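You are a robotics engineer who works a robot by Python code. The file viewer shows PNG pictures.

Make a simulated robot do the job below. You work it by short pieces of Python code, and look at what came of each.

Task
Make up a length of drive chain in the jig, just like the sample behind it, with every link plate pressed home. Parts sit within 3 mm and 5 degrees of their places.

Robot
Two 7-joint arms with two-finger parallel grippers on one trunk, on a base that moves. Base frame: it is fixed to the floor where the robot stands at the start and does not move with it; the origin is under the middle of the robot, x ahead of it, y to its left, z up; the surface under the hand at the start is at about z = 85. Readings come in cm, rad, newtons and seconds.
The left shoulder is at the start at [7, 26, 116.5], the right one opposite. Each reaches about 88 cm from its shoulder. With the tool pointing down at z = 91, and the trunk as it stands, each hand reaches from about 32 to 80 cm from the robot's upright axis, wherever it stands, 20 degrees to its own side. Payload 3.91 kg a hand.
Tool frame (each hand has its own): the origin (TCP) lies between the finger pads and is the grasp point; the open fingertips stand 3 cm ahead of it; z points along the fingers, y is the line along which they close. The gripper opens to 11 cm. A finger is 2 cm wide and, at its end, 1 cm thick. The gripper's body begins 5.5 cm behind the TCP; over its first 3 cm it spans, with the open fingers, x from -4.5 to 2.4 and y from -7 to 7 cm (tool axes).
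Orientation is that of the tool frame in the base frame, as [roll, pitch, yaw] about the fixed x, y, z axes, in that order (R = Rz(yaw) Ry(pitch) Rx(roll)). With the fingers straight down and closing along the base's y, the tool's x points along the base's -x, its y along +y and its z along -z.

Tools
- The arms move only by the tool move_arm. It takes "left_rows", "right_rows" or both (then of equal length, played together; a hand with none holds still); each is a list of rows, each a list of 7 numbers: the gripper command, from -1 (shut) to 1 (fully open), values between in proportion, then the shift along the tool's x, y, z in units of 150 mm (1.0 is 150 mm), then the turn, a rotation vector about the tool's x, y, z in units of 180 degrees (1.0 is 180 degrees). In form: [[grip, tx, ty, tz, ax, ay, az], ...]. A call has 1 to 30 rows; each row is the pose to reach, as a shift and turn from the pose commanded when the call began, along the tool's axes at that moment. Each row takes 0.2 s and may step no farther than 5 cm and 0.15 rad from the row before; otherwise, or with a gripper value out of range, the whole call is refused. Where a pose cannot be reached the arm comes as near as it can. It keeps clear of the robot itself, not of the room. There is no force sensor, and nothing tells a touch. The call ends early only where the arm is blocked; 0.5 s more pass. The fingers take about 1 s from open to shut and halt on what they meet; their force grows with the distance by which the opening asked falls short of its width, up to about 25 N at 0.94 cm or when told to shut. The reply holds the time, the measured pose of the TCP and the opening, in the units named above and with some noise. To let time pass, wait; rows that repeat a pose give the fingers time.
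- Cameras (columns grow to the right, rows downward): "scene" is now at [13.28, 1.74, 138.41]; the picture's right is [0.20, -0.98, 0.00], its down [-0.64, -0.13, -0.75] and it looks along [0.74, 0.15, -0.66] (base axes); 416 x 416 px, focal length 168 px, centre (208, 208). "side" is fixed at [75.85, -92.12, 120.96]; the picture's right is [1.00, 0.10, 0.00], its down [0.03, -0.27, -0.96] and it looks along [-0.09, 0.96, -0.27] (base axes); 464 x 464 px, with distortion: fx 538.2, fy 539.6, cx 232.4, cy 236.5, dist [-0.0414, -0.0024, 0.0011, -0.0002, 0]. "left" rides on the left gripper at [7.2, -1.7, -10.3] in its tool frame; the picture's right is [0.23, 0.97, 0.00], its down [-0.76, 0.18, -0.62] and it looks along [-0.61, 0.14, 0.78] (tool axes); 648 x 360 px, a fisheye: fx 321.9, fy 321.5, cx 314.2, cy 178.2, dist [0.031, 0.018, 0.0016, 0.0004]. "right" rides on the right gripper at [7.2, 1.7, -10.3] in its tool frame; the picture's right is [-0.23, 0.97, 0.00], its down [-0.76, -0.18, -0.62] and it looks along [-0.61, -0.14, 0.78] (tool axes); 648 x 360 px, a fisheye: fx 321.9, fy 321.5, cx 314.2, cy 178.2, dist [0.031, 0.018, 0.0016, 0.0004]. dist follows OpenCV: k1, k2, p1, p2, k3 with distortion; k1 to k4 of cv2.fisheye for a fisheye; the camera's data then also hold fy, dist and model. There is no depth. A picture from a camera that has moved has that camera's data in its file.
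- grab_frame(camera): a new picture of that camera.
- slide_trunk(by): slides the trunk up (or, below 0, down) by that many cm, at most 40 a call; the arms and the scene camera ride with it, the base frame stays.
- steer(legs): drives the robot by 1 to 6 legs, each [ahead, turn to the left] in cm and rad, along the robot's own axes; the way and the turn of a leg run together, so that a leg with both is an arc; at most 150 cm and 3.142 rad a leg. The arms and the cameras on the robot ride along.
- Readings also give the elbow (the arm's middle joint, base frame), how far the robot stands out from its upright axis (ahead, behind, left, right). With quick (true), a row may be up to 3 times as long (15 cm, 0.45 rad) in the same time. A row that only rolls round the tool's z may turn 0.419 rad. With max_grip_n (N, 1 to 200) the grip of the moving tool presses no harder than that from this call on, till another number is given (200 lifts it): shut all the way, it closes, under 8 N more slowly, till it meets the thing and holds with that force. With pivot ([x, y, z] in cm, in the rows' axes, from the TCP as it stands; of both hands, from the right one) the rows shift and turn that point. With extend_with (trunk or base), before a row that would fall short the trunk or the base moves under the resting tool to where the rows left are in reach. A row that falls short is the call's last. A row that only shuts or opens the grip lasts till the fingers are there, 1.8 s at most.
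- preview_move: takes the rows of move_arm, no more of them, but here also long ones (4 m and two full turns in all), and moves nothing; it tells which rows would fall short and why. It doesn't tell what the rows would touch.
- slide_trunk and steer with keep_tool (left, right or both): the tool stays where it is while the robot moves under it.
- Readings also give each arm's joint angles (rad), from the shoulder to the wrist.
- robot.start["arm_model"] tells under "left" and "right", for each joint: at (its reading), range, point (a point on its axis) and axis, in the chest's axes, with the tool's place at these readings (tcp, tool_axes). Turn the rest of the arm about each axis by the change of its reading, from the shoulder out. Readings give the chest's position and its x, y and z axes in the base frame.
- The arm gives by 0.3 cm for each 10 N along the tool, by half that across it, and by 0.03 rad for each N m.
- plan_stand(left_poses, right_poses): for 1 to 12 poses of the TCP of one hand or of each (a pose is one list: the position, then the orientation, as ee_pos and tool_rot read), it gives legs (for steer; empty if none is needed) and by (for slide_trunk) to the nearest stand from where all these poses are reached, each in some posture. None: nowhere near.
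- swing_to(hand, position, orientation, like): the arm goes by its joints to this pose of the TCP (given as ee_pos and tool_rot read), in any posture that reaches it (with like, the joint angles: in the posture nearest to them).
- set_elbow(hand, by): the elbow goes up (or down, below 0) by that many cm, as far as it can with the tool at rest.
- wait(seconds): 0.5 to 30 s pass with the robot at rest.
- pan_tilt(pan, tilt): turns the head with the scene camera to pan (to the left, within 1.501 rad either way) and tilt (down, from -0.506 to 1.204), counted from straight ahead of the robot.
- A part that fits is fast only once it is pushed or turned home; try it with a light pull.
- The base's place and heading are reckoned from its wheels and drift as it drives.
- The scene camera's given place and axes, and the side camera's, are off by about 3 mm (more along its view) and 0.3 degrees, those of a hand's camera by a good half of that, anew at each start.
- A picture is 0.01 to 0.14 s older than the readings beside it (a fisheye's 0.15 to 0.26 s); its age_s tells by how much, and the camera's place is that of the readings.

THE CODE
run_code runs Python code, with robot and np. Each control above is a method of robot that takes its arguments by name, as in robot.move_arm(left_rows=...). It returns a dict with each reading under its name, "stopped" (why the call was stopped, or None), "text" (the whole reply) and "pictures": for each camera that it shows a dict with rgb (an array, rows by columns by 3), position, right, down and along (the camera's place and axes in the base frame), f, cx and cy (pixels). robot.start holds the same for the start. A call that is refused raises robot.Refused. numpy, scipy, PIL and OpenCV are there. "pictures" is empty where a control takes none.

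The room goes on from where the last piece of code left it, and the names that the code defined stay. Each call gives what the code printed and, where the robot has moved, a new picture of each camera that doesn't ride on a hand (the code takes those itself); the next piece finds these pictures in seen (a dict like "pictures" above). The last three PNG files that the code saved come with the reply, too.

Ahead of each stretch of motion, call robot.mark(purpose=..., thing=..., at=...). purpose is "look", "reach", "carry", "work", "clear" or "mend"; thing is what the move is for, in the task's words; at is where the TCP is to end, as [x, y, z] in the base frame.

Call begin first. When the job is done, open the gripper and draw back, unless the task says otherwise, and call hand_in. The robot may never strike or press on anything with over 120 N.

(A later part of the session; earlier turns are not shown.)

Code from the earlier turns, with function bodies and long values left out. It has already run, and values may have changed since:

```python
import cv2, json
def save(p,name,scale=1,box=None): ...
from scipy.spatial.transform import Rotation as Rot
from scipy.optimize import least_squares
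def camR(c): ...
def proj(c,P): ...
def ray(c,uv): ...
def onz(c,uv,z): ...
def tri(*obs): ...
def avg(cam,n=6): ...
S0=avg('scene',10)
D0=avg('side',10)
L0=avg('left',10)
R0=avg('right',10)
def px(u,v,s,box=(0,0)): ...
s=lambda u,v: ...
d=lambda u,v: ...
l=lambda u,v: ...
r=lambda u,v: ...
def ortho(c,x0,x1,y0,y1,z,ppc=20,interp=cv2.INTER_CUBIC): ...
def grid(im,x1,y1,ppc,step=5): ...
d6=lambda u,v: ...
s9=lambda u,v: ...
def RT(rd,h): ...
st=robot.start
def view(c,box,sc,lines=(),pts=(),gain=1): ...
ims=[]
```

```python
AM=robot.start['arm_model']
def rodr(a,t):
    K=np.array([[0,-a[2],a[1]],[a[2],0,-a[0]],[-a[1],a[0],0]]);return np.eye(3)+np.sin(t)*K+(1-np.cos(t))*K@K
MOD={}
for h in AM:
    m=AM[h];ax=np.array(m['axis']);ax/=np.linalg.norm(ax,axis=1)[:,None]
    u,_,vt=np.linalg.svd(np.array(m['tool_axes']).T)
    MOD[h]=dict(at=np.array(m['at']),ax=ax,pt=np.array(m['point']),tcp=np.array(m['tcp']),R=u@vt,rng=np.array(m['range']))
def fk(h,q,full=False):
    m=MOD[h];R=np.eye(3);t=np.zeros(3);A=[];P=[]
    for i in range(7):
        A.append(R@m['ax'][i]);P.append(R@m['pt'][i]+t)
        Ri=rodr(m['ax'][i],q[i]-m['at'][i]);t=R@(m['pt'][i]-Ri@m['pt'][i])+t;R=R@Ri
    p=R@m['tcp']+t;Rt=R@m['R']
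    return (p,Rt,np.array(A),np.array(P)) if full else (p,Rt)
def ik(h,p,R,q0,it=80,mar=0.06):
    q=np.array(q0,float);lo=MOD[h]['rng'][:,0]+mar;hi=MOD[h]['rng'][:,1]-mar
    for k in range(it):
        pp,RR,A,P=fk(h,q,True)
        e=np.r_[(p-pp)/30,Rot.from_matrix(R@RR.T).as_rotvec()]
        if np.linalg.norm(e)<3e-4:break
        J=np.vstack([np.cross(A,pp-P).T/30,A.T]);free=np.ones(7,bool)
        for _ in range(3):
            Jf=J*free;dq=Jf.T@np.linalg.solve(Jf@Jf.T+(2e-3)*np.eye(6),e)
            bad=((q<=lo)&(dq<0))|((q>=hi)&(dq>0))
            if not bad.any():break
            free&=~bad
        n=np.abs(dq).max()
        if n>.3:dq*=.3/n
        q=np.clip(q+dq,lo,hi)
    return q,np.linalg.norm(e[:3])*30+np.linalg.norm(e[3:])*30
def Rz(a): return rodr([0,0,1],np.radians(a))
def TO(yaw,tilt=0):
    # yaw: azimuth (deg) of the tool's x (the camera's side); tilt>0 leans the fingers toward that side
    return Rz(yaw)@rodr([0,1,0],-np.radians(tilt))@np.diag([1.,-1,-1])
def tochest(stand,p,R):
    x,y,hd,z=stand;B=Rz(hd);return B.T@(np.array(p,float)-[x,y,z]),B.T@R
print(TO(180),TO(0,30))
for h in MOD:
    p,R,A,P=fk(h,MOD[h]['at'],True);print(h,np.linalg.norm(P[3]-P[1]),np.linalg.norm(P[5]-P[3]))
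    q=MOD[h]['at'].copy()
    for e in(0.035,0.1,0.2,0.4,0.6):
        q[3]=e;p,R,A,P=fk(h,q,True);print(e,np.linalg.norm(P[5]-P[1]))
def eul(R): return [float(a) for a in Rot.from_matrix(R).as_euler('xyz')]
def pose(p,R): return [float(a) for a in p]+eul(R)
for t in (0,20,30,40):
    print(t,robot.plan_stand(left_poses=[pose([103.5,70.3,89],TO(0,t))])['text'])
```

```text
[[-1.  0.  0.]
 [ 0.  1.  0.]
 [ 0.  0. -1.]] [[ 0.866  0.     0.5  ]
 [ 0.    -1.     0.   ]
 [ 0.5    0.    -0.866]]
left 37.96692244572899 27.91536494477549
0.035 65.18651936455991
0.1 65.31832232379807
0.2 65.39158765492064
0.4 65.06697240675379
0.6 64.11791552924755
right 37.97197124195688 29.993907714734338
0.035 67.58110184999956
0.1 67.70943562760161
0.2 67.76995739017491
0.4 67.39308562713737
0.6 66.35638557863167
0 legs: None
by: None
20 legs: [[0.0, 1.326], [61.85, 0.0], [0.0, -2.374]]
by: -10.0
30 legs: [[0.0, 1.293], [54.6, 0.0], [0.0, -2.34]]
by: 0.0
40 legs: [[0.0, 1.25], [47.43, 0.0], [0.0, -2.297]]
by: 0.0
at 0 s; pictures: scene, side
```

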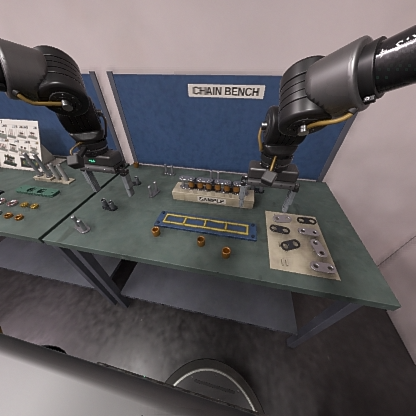

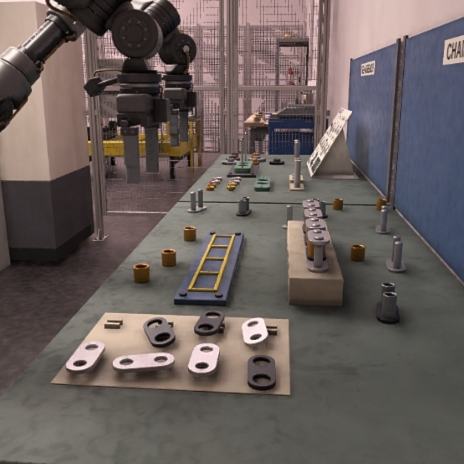

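```python
import time
rng=np.random.default_rng(0)
def tcp_from_tip(P,R,d): return np.array(P,float)-R[:,2]*d
def solve(h,stand,p,R,n=6,q0=None,mar=0.08):
    pc,Rc=tochest(stand,p,R);out=[]
    for i in range(n):
        qi=q0 if (i==0 and q0 is not None) else rng.uniform(MOD[h]['rng'][:,0],MOD[h]['rng'][:,1])
        q,e=ik(h,pc,Rc,qi,60,mar)
        if e<0.05: out.append(q)
    return out
def reach(h,stand,P,az,tilt):
    R=TO(az,tilt);p=tcp_from_tip(P,R,2.0);pc,Rc=tochest(stand,p,R)
    w=pc-19*Rc[:,2];return np.linalg.norm(w-MOD[h]['pt'][1])
def mint(h,stand,P,az,lim=66):
    for t in range(0,70):
        if reach(h,stand,P,az,t)<lim: return t
    return 99
for stand in[(15.5,20,0,112),(15.5,25,-20,112),(15.5,30,-20,112),(15.5,25,-30,112),(15.5,30,-30,112),(15.5,30,-40,112),(15.5,35,-40,112),(15.5,25,-50,112),(15.5,35,-50,112),(15.5,30,-60,112),(15.5,40,-60,112)]:
    print(stand,'r6',mint('left',stand,[105,70.3,87],15),'C',mint('left',stand,[101.2,45.1,89.5],-10),'D',mint('left',stand,[99.1,16.1,89.5],-6),mint('right',stand,[99.1,16.1,89.5],-6),
      'c',mint('left',stand,[93,-9.3,88],-6),mint('right',stand,[93,-9.3,88],-6),'plate',round(reach('right',stand,[72,-29.5,86.5],0,0),1),round(reach('left',stand,[72,-29.5,86.5],0,0),1),'jig',round(reach('right',stand,[61.5,27,92],0,0),1),'A',round(reach('left',stand,[49.3,63.8,92],0,0),1),'r1',round(reach('left',stand,[53,31.6,88],0,0),1))
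```

```text
(15.5, 20, 0, 112) r6 99 C 40 D 60 49 c 99 13 plate 55.0 90.4 jig 51.1 A 32.2 r1 33.9
(15.5, 25, -20, 112) r6 36 C 12 D 27 99 c 99 45 plate 65.2 87.0 jig 56.3 A 24.9 r1 27.1
(15.5, 30, -20, 112) r6 31 C 13 D 36 99 c 99 48 plate 67.4 91.4 jig 53.9 A 21.8 r1 30.2
(15.5, 25, -30, 112) r6 28 C 2 D 13 99 c 99 99 plate 69.7 82.6 jig 59.9 A 24.7 r1 22.5
(15.5, 30, -30, 112) r6 22 C 3 D 20 99 c 99 99 plate 71.9 87.1 jig 57.8 A 20.9 r1 25.6
(15.5, 30, -40, 112) r6 17 C 0 D 7 99 c 63 99 plate 76.5 82.6 jig 61.3 A 21.8 r1 20.9
(15.5, 35, -40, 112) r6 13 C 0 D 14 99 c 99 99 plate 79.0 87.2 jig 59.7 A 17.8 r1 24.5
(15.5, 25, -50, 112) r6 22 C 0 D 0 99 c 15 99 plate 79.0 73.4 jig 66.0 A 29.0 r1 14.3
(15.5, 35, -50, 112) r6 10 C 0 D 2 99 c 54 99 plate 83.6 82.5 jig 63.1 A 19.8 r1 20.0
(15.5, 30, -60, 112) r6 17 C 0 D 0 99 c 12 99 plate 85.8 73.3 jig 67.0 A 28.0 r1 13.0
(15.5, 40, -60, 112) r6 5 C 0 D 0 99 c 50 99 plate 91.0 82.4 jig 65.3 A 18.6 r1 19.4
at 0 s; pictures: none, as the robot has not moved
```

```python
p,R=RT(st,'right')
def box(p,R,x0,x1,y0,y1,z0,z1):
    c=np.array([[x,y,z] for x in(x0,x1) for y in(y0,y1) for z in(z0,z1)])@R.T+p
    return [c[[0,1,3,2,0,4,5,7,6,4]],c[[1,5]],c[[3,7]],c[[2,6]]]
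Ls=box(p,R,-4.5,2.4,-7,7,-8.5,-5.5)+box(p,R,-1,1,-6.5,-5.5,-5.5,3)
a=view(D0,(70,10,210,200),5,Ls,[R0['position']],gain=1.6)
b=view(S0,(235,130,315,220),10.56,Ls,[R0['position']],gain=1.6)
save(np.hstack([a,b[:a.shape[0]]]),'g.png')
def circ(C,r,n=48,R=np.eye(3)):
    t=np.linspace(0,2*np.pi,n+1);return np.array(C)+np.stack([r*np.cos(t),r*np.sin(t),0*t],1)@R.T
save(np.hstack([view(L0,(465,50,550,130),9),view(L0,(200,15,265,95),9)]),'h.png')
save(view(R0,(80,40,300,220),6),'i.png')
```

```text
at 0 s; pictures: g.png, h.png, i.png
```

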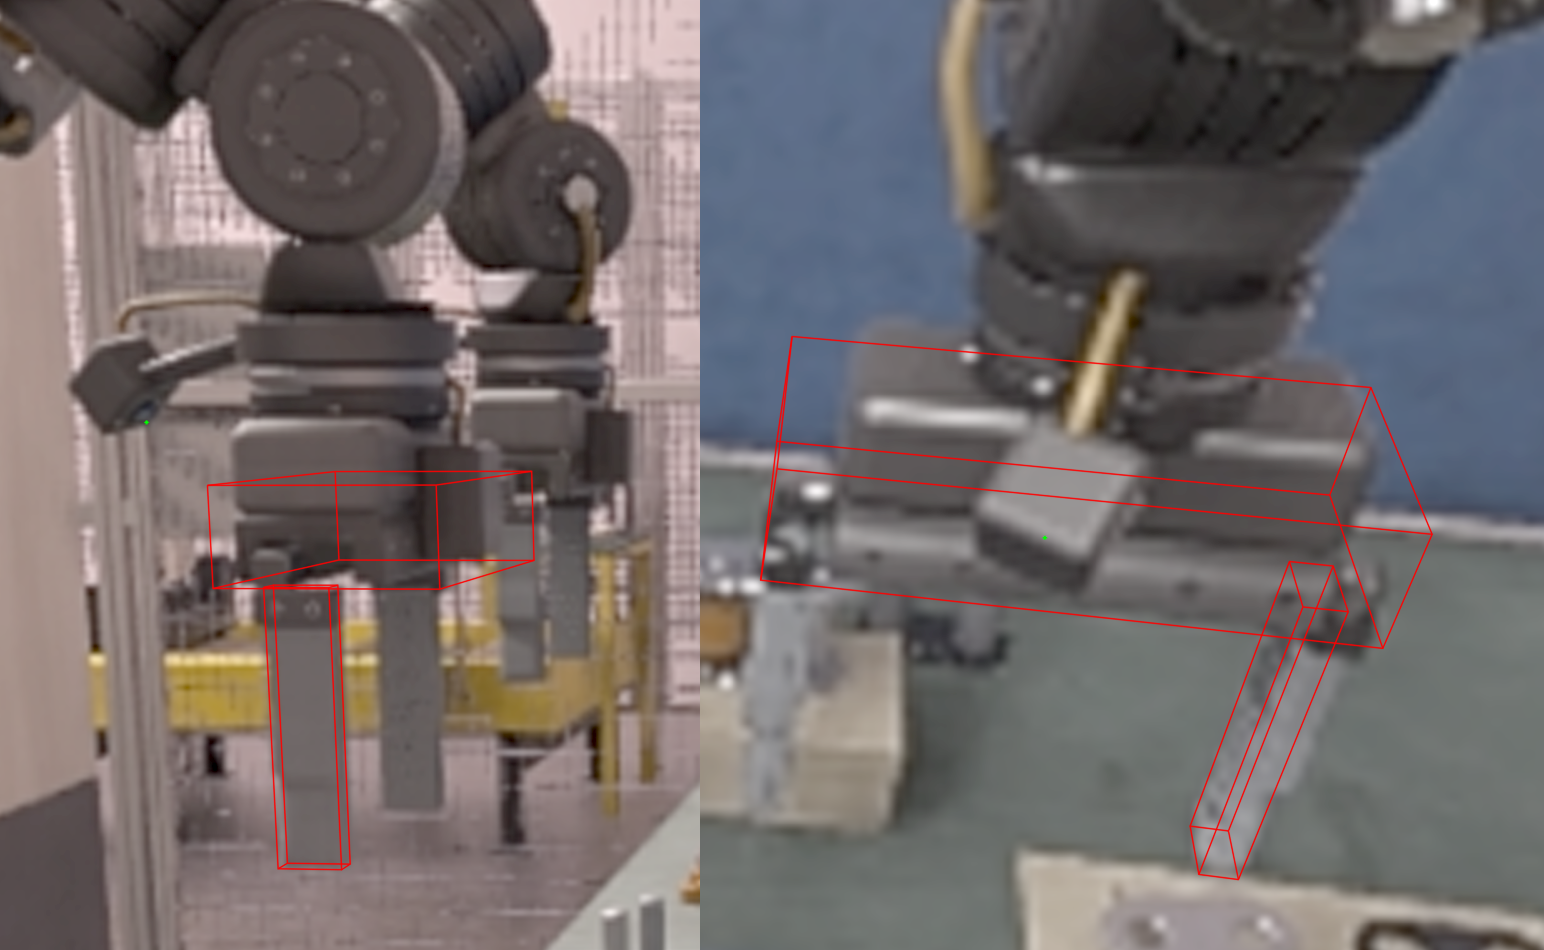

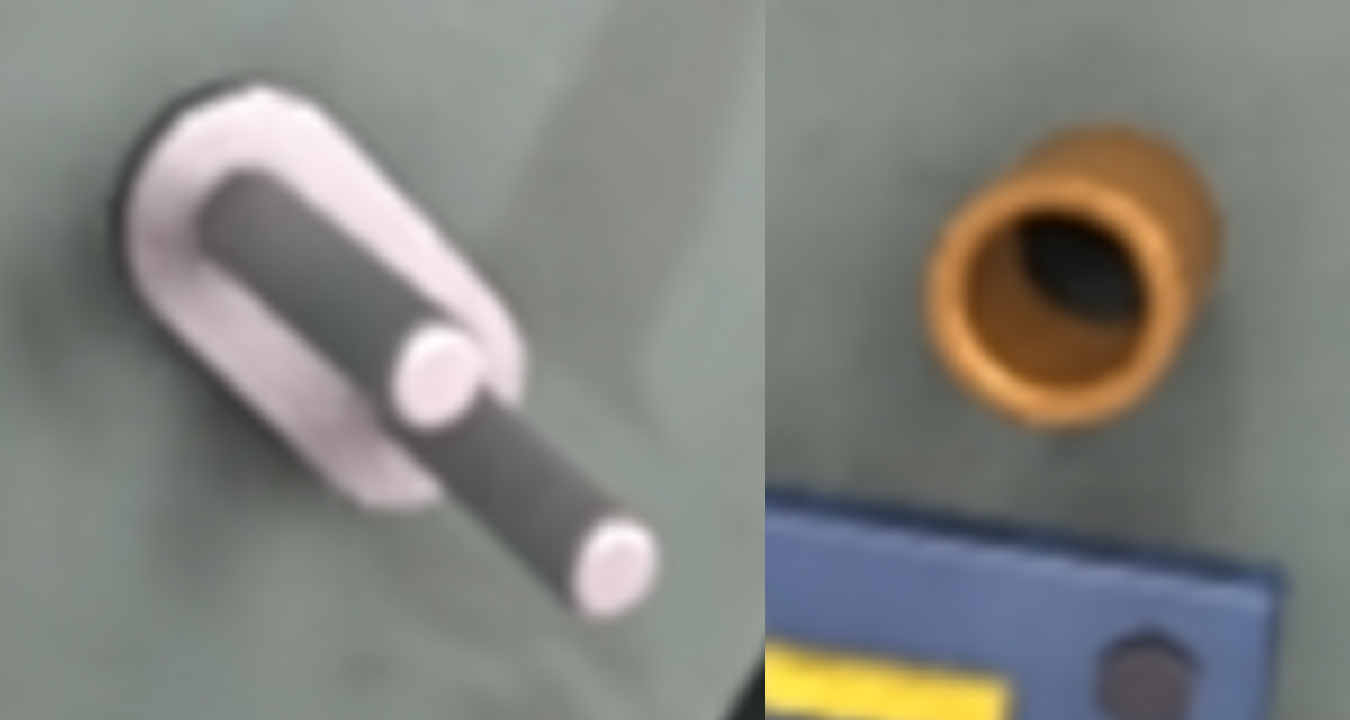

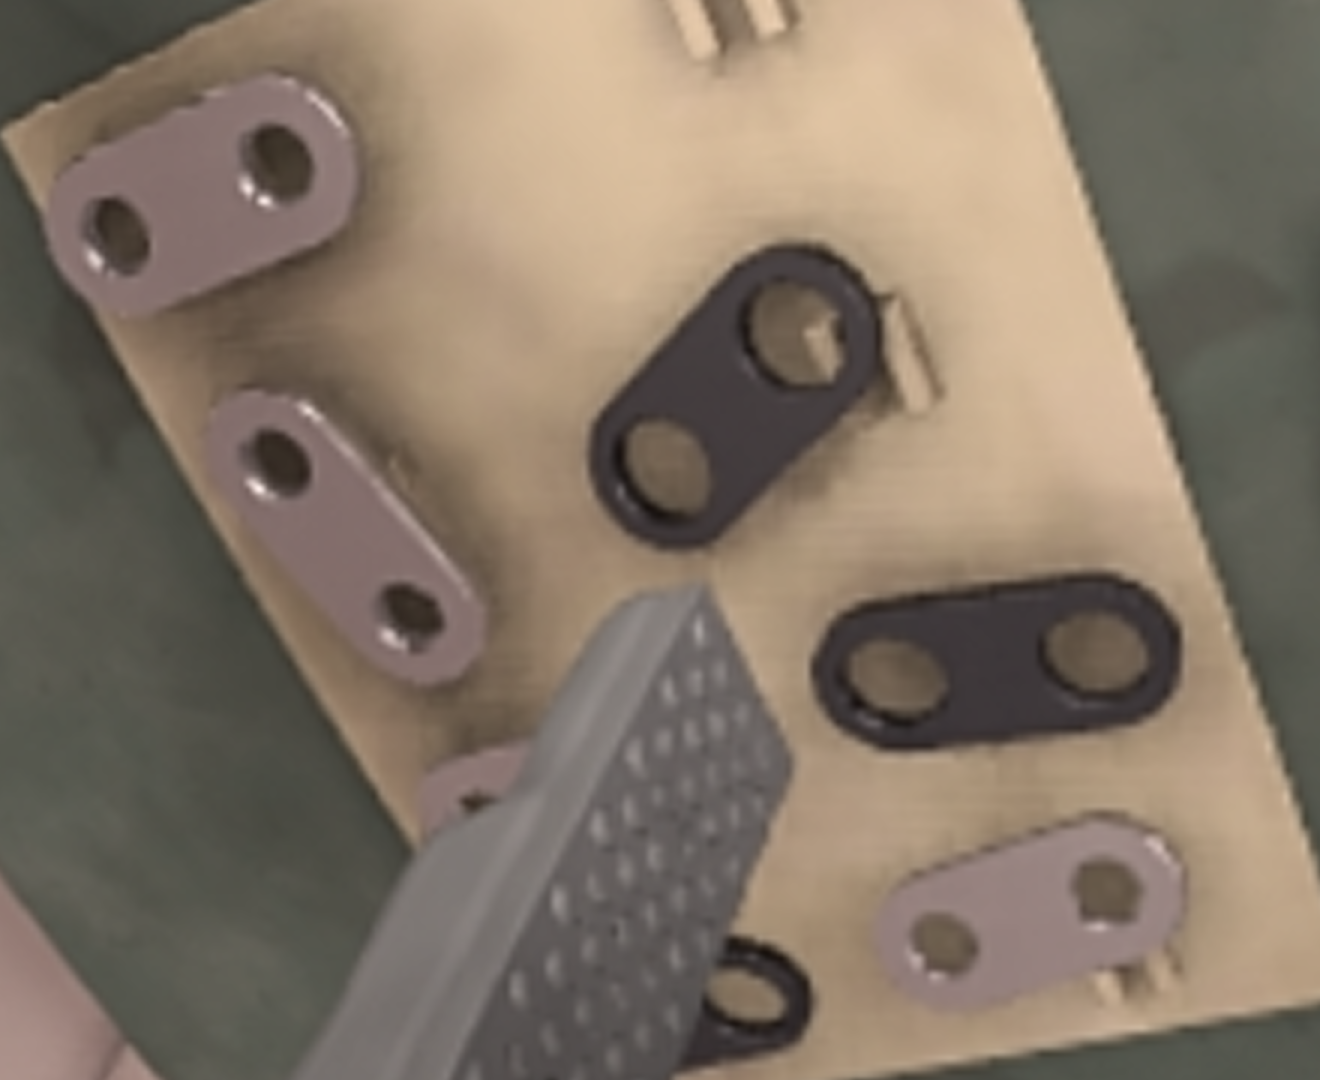

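```python
def margin(h,q): r=MOD[h]['rng'];return np.minimum(q-r[:,0],r[:,1]-q)
def best(h,stand,p,R,n=10,qref=None):
    sols=solve(h,stand,p,R,n,qref,mar=0.03)
    if not sols: return None
    sc=[min(np.delete(margin(h,q),3).min(),MOD[h]['rng'][3,1]-q[3]) for q in sols]
    i=int(np.argmax(sc));return sols[i],sc[i],len(sols)
tg={'A':([49.3,63.8,88.5],-21,0),'Ah':([49.3,63.8,97],-21,0),'B':([79,45,88.5],74,0),'C':([101.2,45.1,89],-10,15),'D':([99.1,16.1,89],-6,20),'jig1':([61.5,27,90],0,0),'jig4':([61.5,0,90],0,0),'jig4t':([61.5,0,90],0,20),'jig1t':([61.5,27,90],0,20),
'a':([64,61,87.5],-9,0),'r6':([105,70.3,87],10,38),'r6p':([61.5,24.7,89],0,38),'r1':([53,31.6,87],60,0),'r5':([92,69.5,87],60,0),'r5p':([61.5,20,89],60,0)}
t0=time.time()
for stand in[(15.5,25,-28,116.4),(15.5,31,-28,116.4)]:
    print(stand)
    for k,(P,az,t) in tg.items():
        R=TO(az,t);b=best('left',stand,tcp_from_tip(P,R,2),R)
        if b: 
            pc,Rc,A,PP=fk('left',b[0],True);print(k,b[0],round(b[1],2),b[2],'elbow',PP[3])
        else: print(k,None)
print(time.time()-t0)
```

```text
(15.5, 25, -28, 116.4)
A None
Ah None
B [-0.834  2.324  0.276  1.861 -0.776  0.279  1.044] 0.24 7 elbow [28.6   53.025 15.62 ]
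C [ 1.027  0.409  0.072  0.877  0.958 -1.766  2.156] 0.24 6 elbow [ 38.218  41.255 -15.254]
D [ 1.65   0.133 -2.21   0.459 -1.073  0.339 -0.694] 0.36 7 elbow [44.845 28.555  1.18 ]
jig1 [ 1.754  0.655 -1.735  2.344 -1.432  0.067  0.599] 0.03 1 elbow [38.41  46.628  5.324]
jig4 [ 1.964 -0.114 -2.167  1.511 -0.949  0.426  0.559] 0.29 3 elbow [42.104 19.146 12.699]
jig4t [ 1.968 -0.224 -2.11   1.637 -1.164  0.093  0.733] 0.18 2 elbow [41.064 14.987 12.604]
jig1t None
a [ 2.096  0.365  2.004  2.269  0.79   0.021 -0.628] 0.24 7 elbow [37.357 42.126 16.098]
r6 [ 1.052  0.521  0.947  0.818  0.699 -1.057  1.947] 0.77 6 elbow [ 35.294  47.015 -14.068]
r6p None
r1 None
r5 [ 1.71   0.939 -2.467  0.466 -1.24   0.728 -0.42 ] 0.1 8 elbow [31.003 55.387  0.947]
r5p [ 2.202  0.177 -2.536  2.183 -0.582  0.128  1.716] 0.03 1 elbow [38.811 30.905 20.12 ]
(15.5, 31, -28, 116.4)
A None
Ah None
B [ 1.821 -0.222  1.939  1.801  1.213  0.168  1.787] 0.18 4 elbow [43.636 20.483  8.228]
C [1.61  0.181 1.697 0.627 1.294 0.004 1.06 ] 0.17 7 elbow [43.635 35.847  1.044]
D [ 1.373 -0.113  0.054  0.2    0.653 -1.184  2.961] 0.04 7 elbow [44.477 21.903 -4.326]
jig1 [ 2.041  0.388 -2.186  2.205 -0.983  0.116  0.633] 0.31 2 elbow [39.877 37.962 14.718]
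jig4 None
jig4t None
jig1t [ 1.897  0.243 -1.977  2.397 -1.42  -0.196  1.035] 0.05 1 elbow [42.81  32.319 10.87 ]
a [-0.274  2.014 -0.225  2.356 -0.908 -0.031 -0.454] 0.16 4 elbow [14.105 60.479 14.22 ]
r6 [ 1.017  0.402  0.859  0.953  0.802 -1.091  1.957] 0.66 5 elbow [ 36.896  42.958 -16.083]
r6p [ 1.967 -0.204 -2.262  2.406 -1.427 -0.356  1.488] 0.04 3 elbow [41.469 15.976 12.325]
r1 None
r5 [1.768 0.596 2.109 0.834 1.17  0.548 1.609] 0.3 3 elbow [36.545 49.431  4.308]
r5p [ 1.697  0.323 -1.708  1.971 -1.435  0.073  1.609] 0.03 1 elbow [43.597 35.102  4.252]
6.362195253372192
at 0 s; pictures: none, as the robot has not moved
```

```python
def bfk(h,Q):
    m=MOD[h];N=len(Q);R=np.tile(np.eye(3),(N,1,1));t=np.zeros((N,3));A=np.zeros((N,7,3));P=np.zeros((N,7,3))
    for i in range(7):
        a=m['ax'][i];K=np.array([[0,-a[2],a[1]],[a[2],0,-a[0]],[-a[1],a[0],0]]);th=(Q[:,i]-m['at'][i])[:,None,None]
        A[:,i]=R@a;P[:,i]=R@m['pt'][i]+t
        R=R@(np.eye(3)+np.sin(th)*K+(1-np.cos(th))*(K@K));t=P[:,i]-R@m['pt'][i]
    return R@m['tcp']+t,R@m['R'],A,P
def bik(h,p,R,Q,it=90,ns=1.0):
    lo,hi=MOD[h]['rng'].T;Q=Q.copy()
    for k in range(it):
        pp,RR,A,P=bfk(h,Q)
        e=np.hstack([(p-pp)/30,Rot.from_matrix(R@RR.transpose(0,2,1)).as_rotvec()])
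        J=np.concatenate([np.cross(A,pp[:,None]-P)/30,A],2).transpose(0,2,1)
        W=np.clip(np.minimum(Q-lo,hi-Q)/0.15,0.05,1)
        JW=J*W[:,None];M=np.linalg.inv(JW@J.transpose(0,2,1)+(3e-3 if k<it-15 else 2e-4)*np.eye(6));Jp=JW.transpose(0,2,1)@M
        g=np.exp(-(Q-lo)/0.25)-np.exp(-(hi-Q)/0.25);g*=(0.25*ns if k<it-15 else 0)
        dq=(Jp@e[...,None])[...,0]+g-(Jp@(J@g[...,None]))[...,0]
        n=np.abs(dq).max(1,keepdims=True);dq*=np.minimum(1,.35/(n+1e-9));Q=np.clip(Q+dq,lo+.005,hi-.005)
    return Q,np.linalg.norm(e[:,:3],axis=1)*30+np.linalg.norm(e[:,3:],axis=1)*30,P
def evals(h,stand,T,n=24,show=False):
    ps=[];Rs=[]
    for k,(P,az,t) in T.items():
        R=TO(az,t);pc,Rc=tochest(stand,tcp_from_tip(P,R,2),R);ps+=[pc]*n;Rs+=[Rc]*n
    lo,hi=MOD[h]['rng'].T
    Q,e,P=bik(h,np.array(ps),np.array(Rs),rng.uniform(lo+.2,hi-.2,(len(ps),7)))
    mg=np.minimum(Q-lo,hi-Q).min(1);mg[(e>0.1)|(P[:,3,2]+stand[3]<103)]=-1
    out={}
    for i,k in enumerate(T):
        j=i*n+np.argmax(mg[i*n:(i+1)*n]);out[k]=(mg[j],Q[j],P[j,3])
    return out
tg={'A':([49.3,63.8,88.5],-21,0),'B':([79,45,88.5],74,0),'C':([101.2,45.1,89],-10,25),'D':([99.1,16.1,89],-6,30),'jig1':([61.5,27,90],0,0),'jig4':([61.5,0,90],0,0),'jig4t':([61.5,0,90],0,30),'jig2t':([61.5,18,90],0,30),
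'a':([64,61,87.5],-9,0),'r6':([105,70.3,87],10,38),'r6p':([61.5,24.7,89],0,38),'r1':([53,31.6,87],60,0),'r5':([92,69.5,87],30,15),'r5p':([61.5,20,89],60,15)}
print(' '*26+' '.join('%5s'%k for k in tg))
t0=time.time()
for xy in[(15.5,25,-20),(15.5,25,-28),(15.5,33,-20),(15.5,33,-28),(15.5,42,-20),(15.5,42,-35)]:
  for z in(112,120,128):
    o=evals('left',xy+(z,),tg,16);print('%-26s'%str(xy+(z,))+' '.join('%5.2f'%v[0] for v in o.values()))
print(time.time()-t0)
```

```text
A     B     C     D  jig1  jig4 jig4t jig2t     a    r6   r6p    r1    r5   r5p
(15.5, 25, -20, 112)      -1.00  0.24  0.46  0.38  0.30  0.13  0.01  0.26  0.28  0.59  0.01 -1.00  0.51  0.36
(15.5, 25, -20, 120)      -1.00  0.30  0.52  0.47  0.34  0.12  0.00  0.22  0.34  0.56  0.11  0.03  0.52  0.33
(15.5, 25, -20, 128)       0.10  0.37  0.64  0.40  0.40  0.11 -1.00  0.19  0.38 -1.00  0.00  0.18  0.56 -1.00
(15.5, 25, -28, 112)      -1.00  0.37  0.50  0.38  0.16  0.31  0.10  0.12  0.22  0.60 -1.00 -1.00  0.55  0.35
(15.5, 25, -28, 120)      -1.00  0.39  0.51  0.49  0.20  0.31  0.09  0.19  0.28  0.77 -1.00 -1.00  0.53  0.32
(15.5, 25, -28, 128)       0.09  0.38  0.64  0.63  0.32  0.30  0.09  0.17  0.41  0.52  0.01  0.07  0.51  0.30
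(15.5, 33, -20, 112)      -1.00  0.29  0.42 -1.00  0.45 -1.00 -1.00  0.15  0.19  0.64  0.12  0.14  0.51  0.21
(15.5, 33, -20, 120)      -1.00  0.33  0.51 -1.00  0.43 -1.00 -1.00  0.12  0.26  0.72  0.08  0.21  0.53  0.20
(15.5, 33, -20, 128)      -1.00  0.38  0.59 -1.00  0.41 -1.00  0.01  0.12  0.33  0.51  0.01  0.35  0.54  0.19
(15.5, 33, -28, 112)      -1.00  0.23  0.42  0.51  0.35  0.07 -1.00  0.25  0.11  0.63  0.13  0.01  0.55  0.34
(15.5, 33, -28, 120)      -1.00  0.29  0.49  0.50  0.39  0.07 -1.00  0.21  0.18  0.76  0.12  0.08  0.54  0.32
(15.5, 33, -28, 128)      -1.00  0.36  0.61  0.36  0.40  0.04 -1.00  0.19  0.31  0.75  0.01  0.23  0.54  0.29
(15.5, 42, -20, 112)      -1.00  0.33  0.42 -1.00  0.39 -1.00 -1.00  0.04  0.18  0.54  0.04  0.41  0.39 -1.00
(15.5, 42, -20, 120)      -1.00  0.36  0.62 -1.00  0.38 -1.00 -1.00  0.01  0.25  0.69  0.01  0.38  0.39  0.00
(15.5, 42, -20, 128)      -1.00  0.39  0.46 -1.00  0.37 -1.00 -1.00  0.00  0.35  0.67  0.01  0.38  0.41 -1.00
(15.5, 42, -35, 112)      -1.00  0.24  0.39  0.47  0.42 -1.00 -1.00  0.21 -1.00  0.66  0.17  0.15  0.56  0.31
(15.5, 42, -35, 120)      -1.00  0.30  0.45  0.37  0.42 -1.00 -1.00  0.19  0.07  0.69  0.13  0.22  0.54  0.30
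(15.5, 42, -35, 128)      -1.00  0.36  0.64 -1.00 -1.00 -1.00  0.06  0.18  0.20  0.88  0.11  0.36  0.55  0.27
3.3304238319396973
at 0 s; pictures: none, as the robot has not moved
```

```python
from scipy.spatial.transform import Slerp
CAMP={'left':np.array([7.2,-1.7,-10.3]),'right':np.array([7.2,1.7,-10.3])}
CMD={h:dict(p=RT(st,h)[0],R=RT(st,h)[1],g=1.0) for h in('left','right')}
CMD['left']['R']=TO(180);CMD['right']['R']=TO(180)
CMD['left']['p']=np.array([49.31,39.56,110.24]);CMD['right']['p']=np.array([52.44,-5.92,109.56])
LAST=st;LOG=[]
G=lambda w:float(np.clip(2*w/11-1,-1,1))
def path(h,wps,v=4.0,w=0.125,rad=3.0,ease=1.5):
    c=CMD[h];P=[c['p']];Rs=[c['R']];Gs=[c['g']];V=[]
    for wp in wps:
        P.append(np.array(wp['p'],float) if wp.get('p') is not None else P[-1]);Rs.append(wp.get('R',Rs[-1]));Gs.append(wp.get('g',Gs[-1]));V.append(wp.get('v',v))
    P=np.array(P);RR=Rot.from_matrix(np.array(Rs))
    dur=[max(np.linalg.norm(P[i+1]-P[i])/V[i],(RR[i].inv()*RR[i+1]).magnitude()/w,1e-3) for i in range(len(V))]
    T=np.r_[0,np.cumsum(dur)];n=max(1,int(np.ceil(T[-1]+ease-1e-6)));k=T[-1]/(n-ease) if n>ease else 1
    sl=Slerp(T,RR);out=[]
    for i in range(1,n+1):   # box filter in time: eases the ends and rounds the corners
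        if n>ease: ts=np.clip((i-np.linspace(0,ease,15))*k,0,T[-1])
        else: ts=np.array([T[-1]*i/n])
        out.append((np.array([np.interp(ts,T,P[:,j]).mean() for j in range(3)]),sl(ts).mean().as_matrix(),float(np.interp(ts,T,Gs).mean())))
    out[-1]=(P[-1],Rs[-1],Gs[-1])
    return out
def rows(h,ps):
    c=CMD[h];return [[float(np.clip(g,-1,1))]+[float(a) for a in c['R'].T@(p-c['p'])/15]+[float(a) for a in Rot.from_matrix(c['R'].T@R).as_rotvec()/np.pi] for p,R,g in ps]
def report(h,rd):
    p,R=RT(rd,h);c=CMD[h]
    print(h,'t',rd['t'],'stopped',rd['stopped'],'p',p,'err',p-c['p'],'rot err',Rot.from_matrix(R@c['R'].T).as_rotvec(),'w',rd[h+'_grip_width'],'q',np.round(rd[h+'_joint angles'],2),'chest z',rd['chest position'][2])
def play(h,ps,**kw):
    global LAST
    for i in range(0,len(ps),30):
        seg=ps[i:i+30];rd=robot.move_arm(**{h+'_rows':rows(h,seg)},**kw);LAST=rd
        CMD[h].update(p=seg[-1][0],R=seg[-1][1],g=seg[-1][2]);LOG.append((h,dict(CMD[h]),{k:v for k,v in rd.items() if k!='pictures'}))
        if rd['stopped'] or 'short' in rd['text']: print(rd['text']);report(h,rd);raise RuntimeError('stopped')
    report(h,rd);return rd
def prev(h,ps):
    if len(ps)>30: ps=[ps[i] for i in np.linspace(0,len(ps)-1,30).round().astype(int)]
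    r=robot.preview_move(**{h+'_rows':rows(h,ps)});return r
def go(h,wps,check=True,kw={},**a):
    ps=path(h,wps,**a)
    return play(h,ps,**kw)
def mark(pu,th,at): robot.mark(purpose=pu,thing=th,at=[float(round(a,1)) for a in at])
ps=path('left',[dict(p=[49.3,63.8,98.5],R=TO(159),g=G(7.8))])
r=prev('left',ps);print(len(ps),{k:v for k,v in r.items() if k!='pictures'})
```

```text
9 {'stopped': None, 'text': 'every row is in reach', 'every row is in reach': ''}
at 0 s; pictures: scene, side
```

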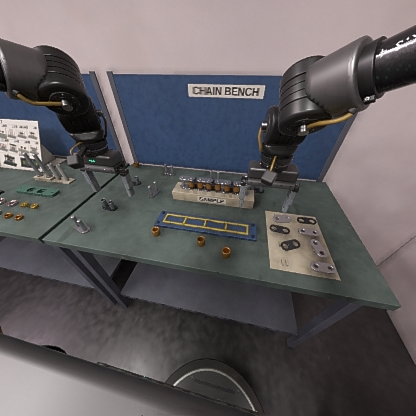

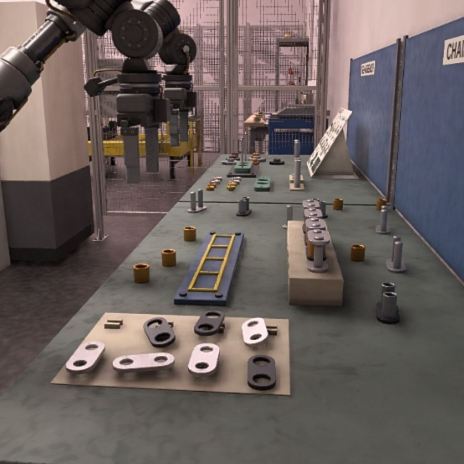

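```python
mark('reach','pin link',[49.3,63.8,91])
rd=play('left',ps);print(rd['text'])
PIC={'L0':L0,'R0':R0,'S0':S0,'D0':D0}
def snap(name,h,n=4):
    c=avg(h,n);c['hand']=h;c['cmd']=dict(CMD[h]) if h in CMD else None;c['rd']={k:v for k,v in LAST.items() if k!='pictures'};PIC[name]=c;return c
c=snap('L1','left');print(c['position'],c['spread'],CMD['left']['p']+CMD['left']['R']@CAMP['left'],camR(c)@CMD['left']['R'])
save(c,'a.png',2)
```

```text
left t 2.6 stopped None p [49.26 63.91 98.51] err [-0.04  0.11  0.01] rot err [-0.003 -0.003 -0.002] w 7.79 q [-0.78  2.28  0.18  1.28 -0.98  0.66  1.47] chest z 116.45
t: 2.6
left_ee_pos: [49.26, 63.91, 98.51]
left_tool_rot: [-3.14, 0.004, 2.773]
left_grip_width: 7.79
left_joint angles: [-0.777, 2.276, 0.176, 1.285, -0.979, 0.66, 1.473]
left_elbow: [26.64, 54.59, 132.02]
right_ee_pos: [52.46, -5.9, 109.61]
right_tool_rot: [-3.137, 0.001, 3.141]
right_grip_width: 11.01
right_joint angles: [2.454, -0.044, -2.414, 1.639, -0.628, 0.829, -3.011]
right_elbow: [32.68, -22.34, 143.94]
left joints allow a turn about the tool's z of: [4.887, -1.745]
trunk travel left (down, up): [-67.5, 26.5]
robot x, y, heading: [-0.18, -0.07, 0.001]
stands out: [57.2, 28.4, 70.0, 32.5]
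chest position: [0.08, 0.11, 116.45]
chest axes: [[1.0, 0.0, -0.0002], [0.0, 1.0, -0.0004], [0.0002, 0.0004, 1.0]]
head pan, tilt: [0.206, 0.716]
[ 41.87  64.87 108.77] [0. 0. 0.] [ 41.969  64.793 108.8  ] [[ 0.225  0.974  0.002]
 [-0.761  0.177 -0.624]
 [-0.608  0.139  0.782]]
at 3 s; pictures: scene, side, a.png
```

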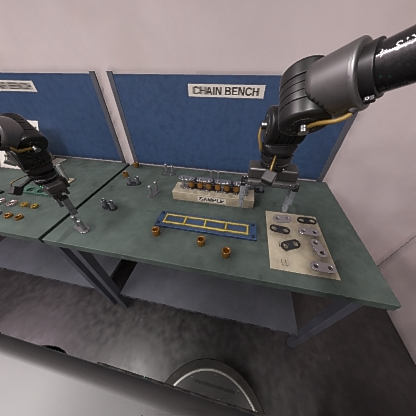

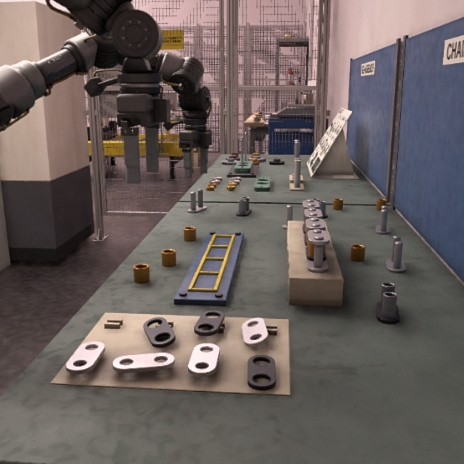

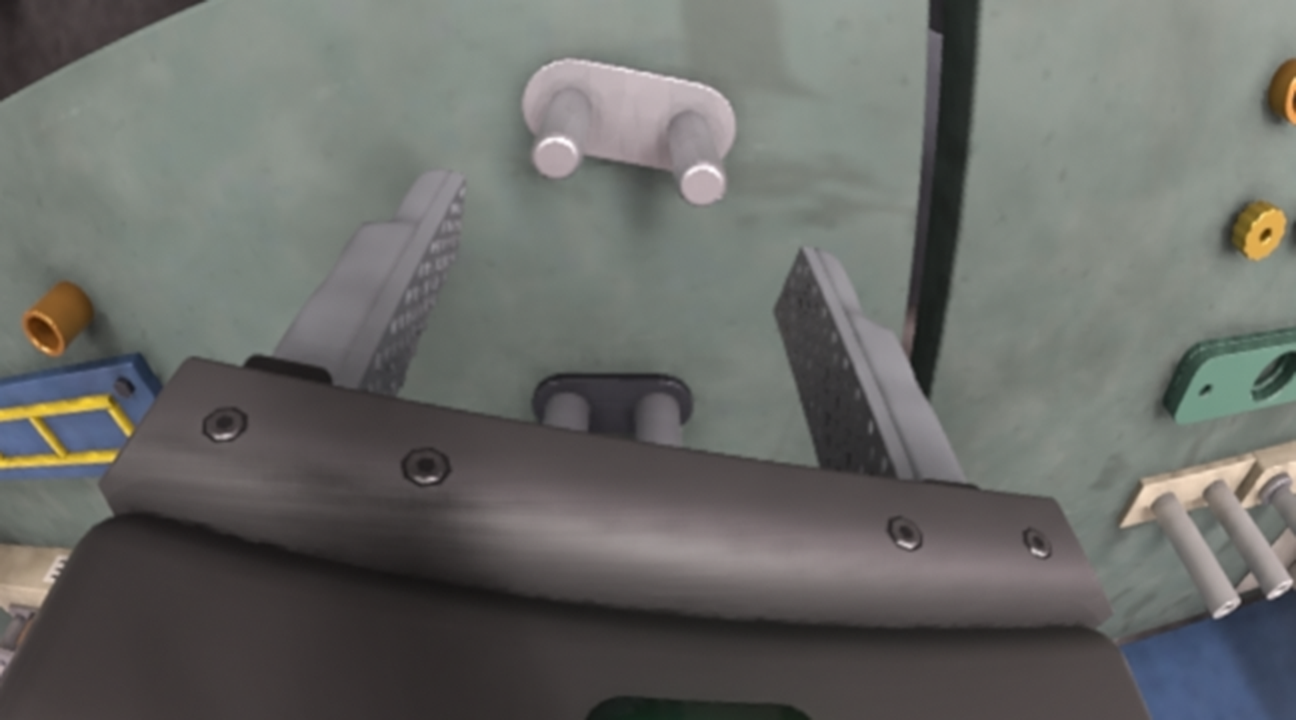

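```python
from scipy.ndimage import map_coordinates,gaussian_filter1d
def samp(c,uv):
    im=c.setdefault('f32',c['rgb'].astype(np.float32))
    return cv2.remap(im,uv[...,0].astype(np.float32),uv[...,1].astype(np.float32),cv2.INTER_CUBIC)
def edges(c,P,Nn,rpx=3.0,col=None):
    # P: 3D contour points, Nn: 3D outward normals. col: colour vector that rises going outward (None: any)
    uv=proj(c,P);tg=np.gradient(uv,axis=0) if Nn is None else None
    return uv
def findedge(c,uv,n,rpx,col=None,prior=1.0):
    s=np.arange(-rpx-1,rpx+1.01,.125);I=samp(c,uv[:,None]+n[:,None]*s[None,:,None])
    g=gaussian_filter1d(I,4,axis=1,order=1)*8
    m=np.linalg.norm(g,axis=2) if col is None else g@np.array(col,float)
    mm=m*np.exp(-.5*(s/(rpx*1.5*prior))**2);mm[:,:8]=-1e9;mm[:,-8:]=-1e9
    pk=(m>=np.roll(m,1,1))&(m>=np.roll(m,-1,1));mm[~pk]=-1e9
    j=mm.argmax(1);i=np.arange(len(uv));ok=mm[i,j]>-1e8
    return uv+n*s[j][:,None],np.where(ok,m[i,j],0)
def fitcirc(c,C,r,col=None,rpx=2.5,arc=(0,360),fixr=False,it=3,thr=4):
    C=np.array(C,float);t=np.radians(np.linspace(arc[0],arc[1],60,endpoint=False));e=np.stack([np.cos(t),np.sin(t),0*t],1);tn=np.stack([-np.sin(t),np.cos(t),0*t],1)
    for k in range(it):
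        uv=proj(c,C+r*e);tg=proj(c,C+r*e+.01*tn)-uv;n=np.stack([tg[:,1],-tg[:,0]],1);n/=np.linalg.norm(n,axis=1)[:,None]
        n*=np.sign(((proj(c,C+r*1.02*e)-uv)*n).sum(1))[:,None]
        q,m=findedge(c,uv,n,rpx if k==0 else min(rpx,1.5),col);ok=m>thr
        X=onz(c,q[ok],C[2])[:,:2];wt=np.sqrt(np.minimum(m[ok]/np.median(m[ok]),1))
        f=lambda x:wt*(np.linalg.norm(X-x[:2],axis=1)-(r if fixr else x[2]))
        o=least_squares(f,[C[0],C[1],r],loss='cauchy',f_scale=0.03);C=np.r_[o.x[:2],C[2]];r=r if fixr else o.x[2]
    return dict(C=C,r=r,uv=proj(c,C)[0],rms=float(np.sqrt(np.median(o.fun**2))),n=int(ok.sum()),q=q[ok])
def tile(items,half=20,sc=6,cols=6):
    ims=[]
    for c,f,name in items:
        u,v=np.round(f['uv']).astype(int);im=view(c,(u-half,v-half,u+half,v+half),sc,[circ(f['C'],f['r'])],[f['C']]);cv2.putText(im,name,(2,14),0,.5,(255,255,0),1);ims.append(im)
    while len(ims)%cols: ims.append(ims[0]*0)
    return np.vstack([np.hstack(ims[i:i+cols]) for i in range(0,len(ims),cols)])
OBS={};items=[]
def addc(pic,name,uv,z,r,col=None,**k):
    c=PIC[pic];f=fitcirc(c,onz(c,uv,z),r,col,**k);OBS[(pic,name)]=f['uv'];items.append((c,f,pic+' '+name));print(pic,name,f['C'],round(f['r'],3),round(f['rms'],3),f['n']);return f
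W=(-.58,-.58,-.58);BL=(-.5,0,.86);OR=(-.7,0,.7)
addc('L0','A1',px(1027,182,2),91,.6,W);addc('L0','A2',px(1066,225,2),91,.6,W)
addc('L1','A1',px(556,157,2),91,.6,W);addc('L1','A2',px(702,184,2),91,.6,W)
addc('L0','bFL',px(484,181,2),86.6,.65,BL);addc('L0','bBL',px(475,271,2),86.6,.65,BL);addc('L1','bFL',px(124,386,2),86.6,.65,BL)
for nm,uv in(('bFR',(638,174)),('bBR',(660,268)),('bFL',(1236,90)),('bBL',(1220,175))): addc('R0',nm,px(*uv,2),86.6,.65,BL)
addc('L0','r1',px(465,96,2),88.2,1.1,(.8,.5,.2));addc('L1','r1',px(44,332,2),88.2,1.1,(.8,.5,.2));addc('L0','r2',px(153,43,2),88.2,1.1,(.8,.5,.2))
save(tile(items),'a.png')
p,R=RT(rd,'left');print(R.T@(PIC['L1']['position']-p))
```

```text
L0 A1 [48.24  61.423 91.   ] 0.64 0.017 60
L0 A2 [49.684 65.578 91.   ] 0.646 0.017 60
L1 A1 [48.237 61.791 91.   ] 0.647 0.008 60
L1 A2 [49.702 65.942 91.   ] 0.649 0.008 60
L0 bFL [57.733 33.01  86.6  ] 0.711 0.017 60
L0 bBL [63.849 33.064 86.6  ] 0.707 0.028 60
L1 bFL [57.452 33.934 86.6  ] 0.614 0.023 47
R0 bFR [58.689 -6.819 86.6  ] 0.709 0.019 60
R0 bBR [64.867 -6.749 86.6  ] 0.721 0.03 60
R0 bFL [58.472 33.247 86.6  ] 0.838 0.045 59
R0 bBL [64.432 33.382 86.6  ] 0.876 0.044 45
L0 r1 [52.393 31.568 88.2  ] 1.093 0.013 60
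L1 r1 [52.263 32.4   88.2  ] 1.047 0.028 60
L0 r2 [51.354 12.816 88.2  ] 1.089 0.015 60
[  7.198  -1.784 -10.286]
at 3 s; pictures: a.png
```

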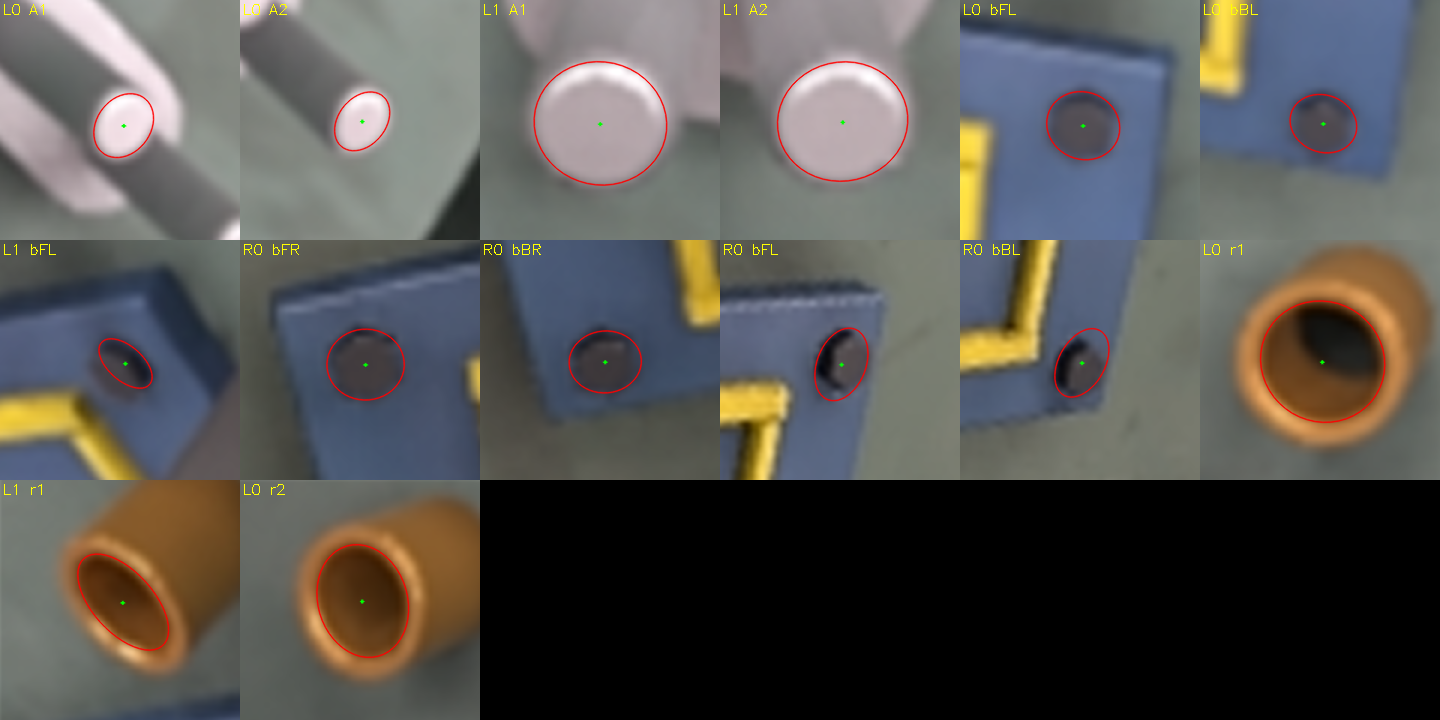

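```python
def gview(c,u,v,half=20,sc=9,lines=(),pts=(),gain=1,hv=None):
    hv=hv or half;u=int(round(u));v=int(round(v));im=view(c,(u-half,v-hv,u+half,v+hv),sc,lines,pts,gain)
    for a in range(u-half,u+half):
        x=int((a-u+half)*sc+(sc-1)/2);cv2.line(im,(x,0),(x,10 if a%5==0 else 4),(255,255,0),1)
        if a%10==0: cv2.putText(im,str(a),(x-12,22),0,.4,(255,255,0),1)
    for a in range(v-hv,v+hv):
        y=int((a-v+hv)*sc+(sc-1)/2);cv2.line(im,(0,y),(10 if a%5==0 else 4,y),(255,255,0),1)
        if a%10==0: cv2.putText(im,str(a),(12,y+4),0,.4,(255,255,0),1)
    return im
L1=PIC['L1']
save(np.vstack([np.hstack([gview(L1,225,102,20,9,hv=28),gview(L1,400,140,20,9,hv=28),gview(L0,190,100,20,9,hv=28),gview(L0,428,148,20,9,hv=28)]),
 np.hstack([gview(R0,200,153,20,9,hv=28),gview(R0,438,106,20,9,hv=28),gview(L1,620,180,20,9,hv=28),gview(L0,590,215,20,9,hv=28)])]),'a.png')
```

```text
at 3 s; pictures: a.png
```

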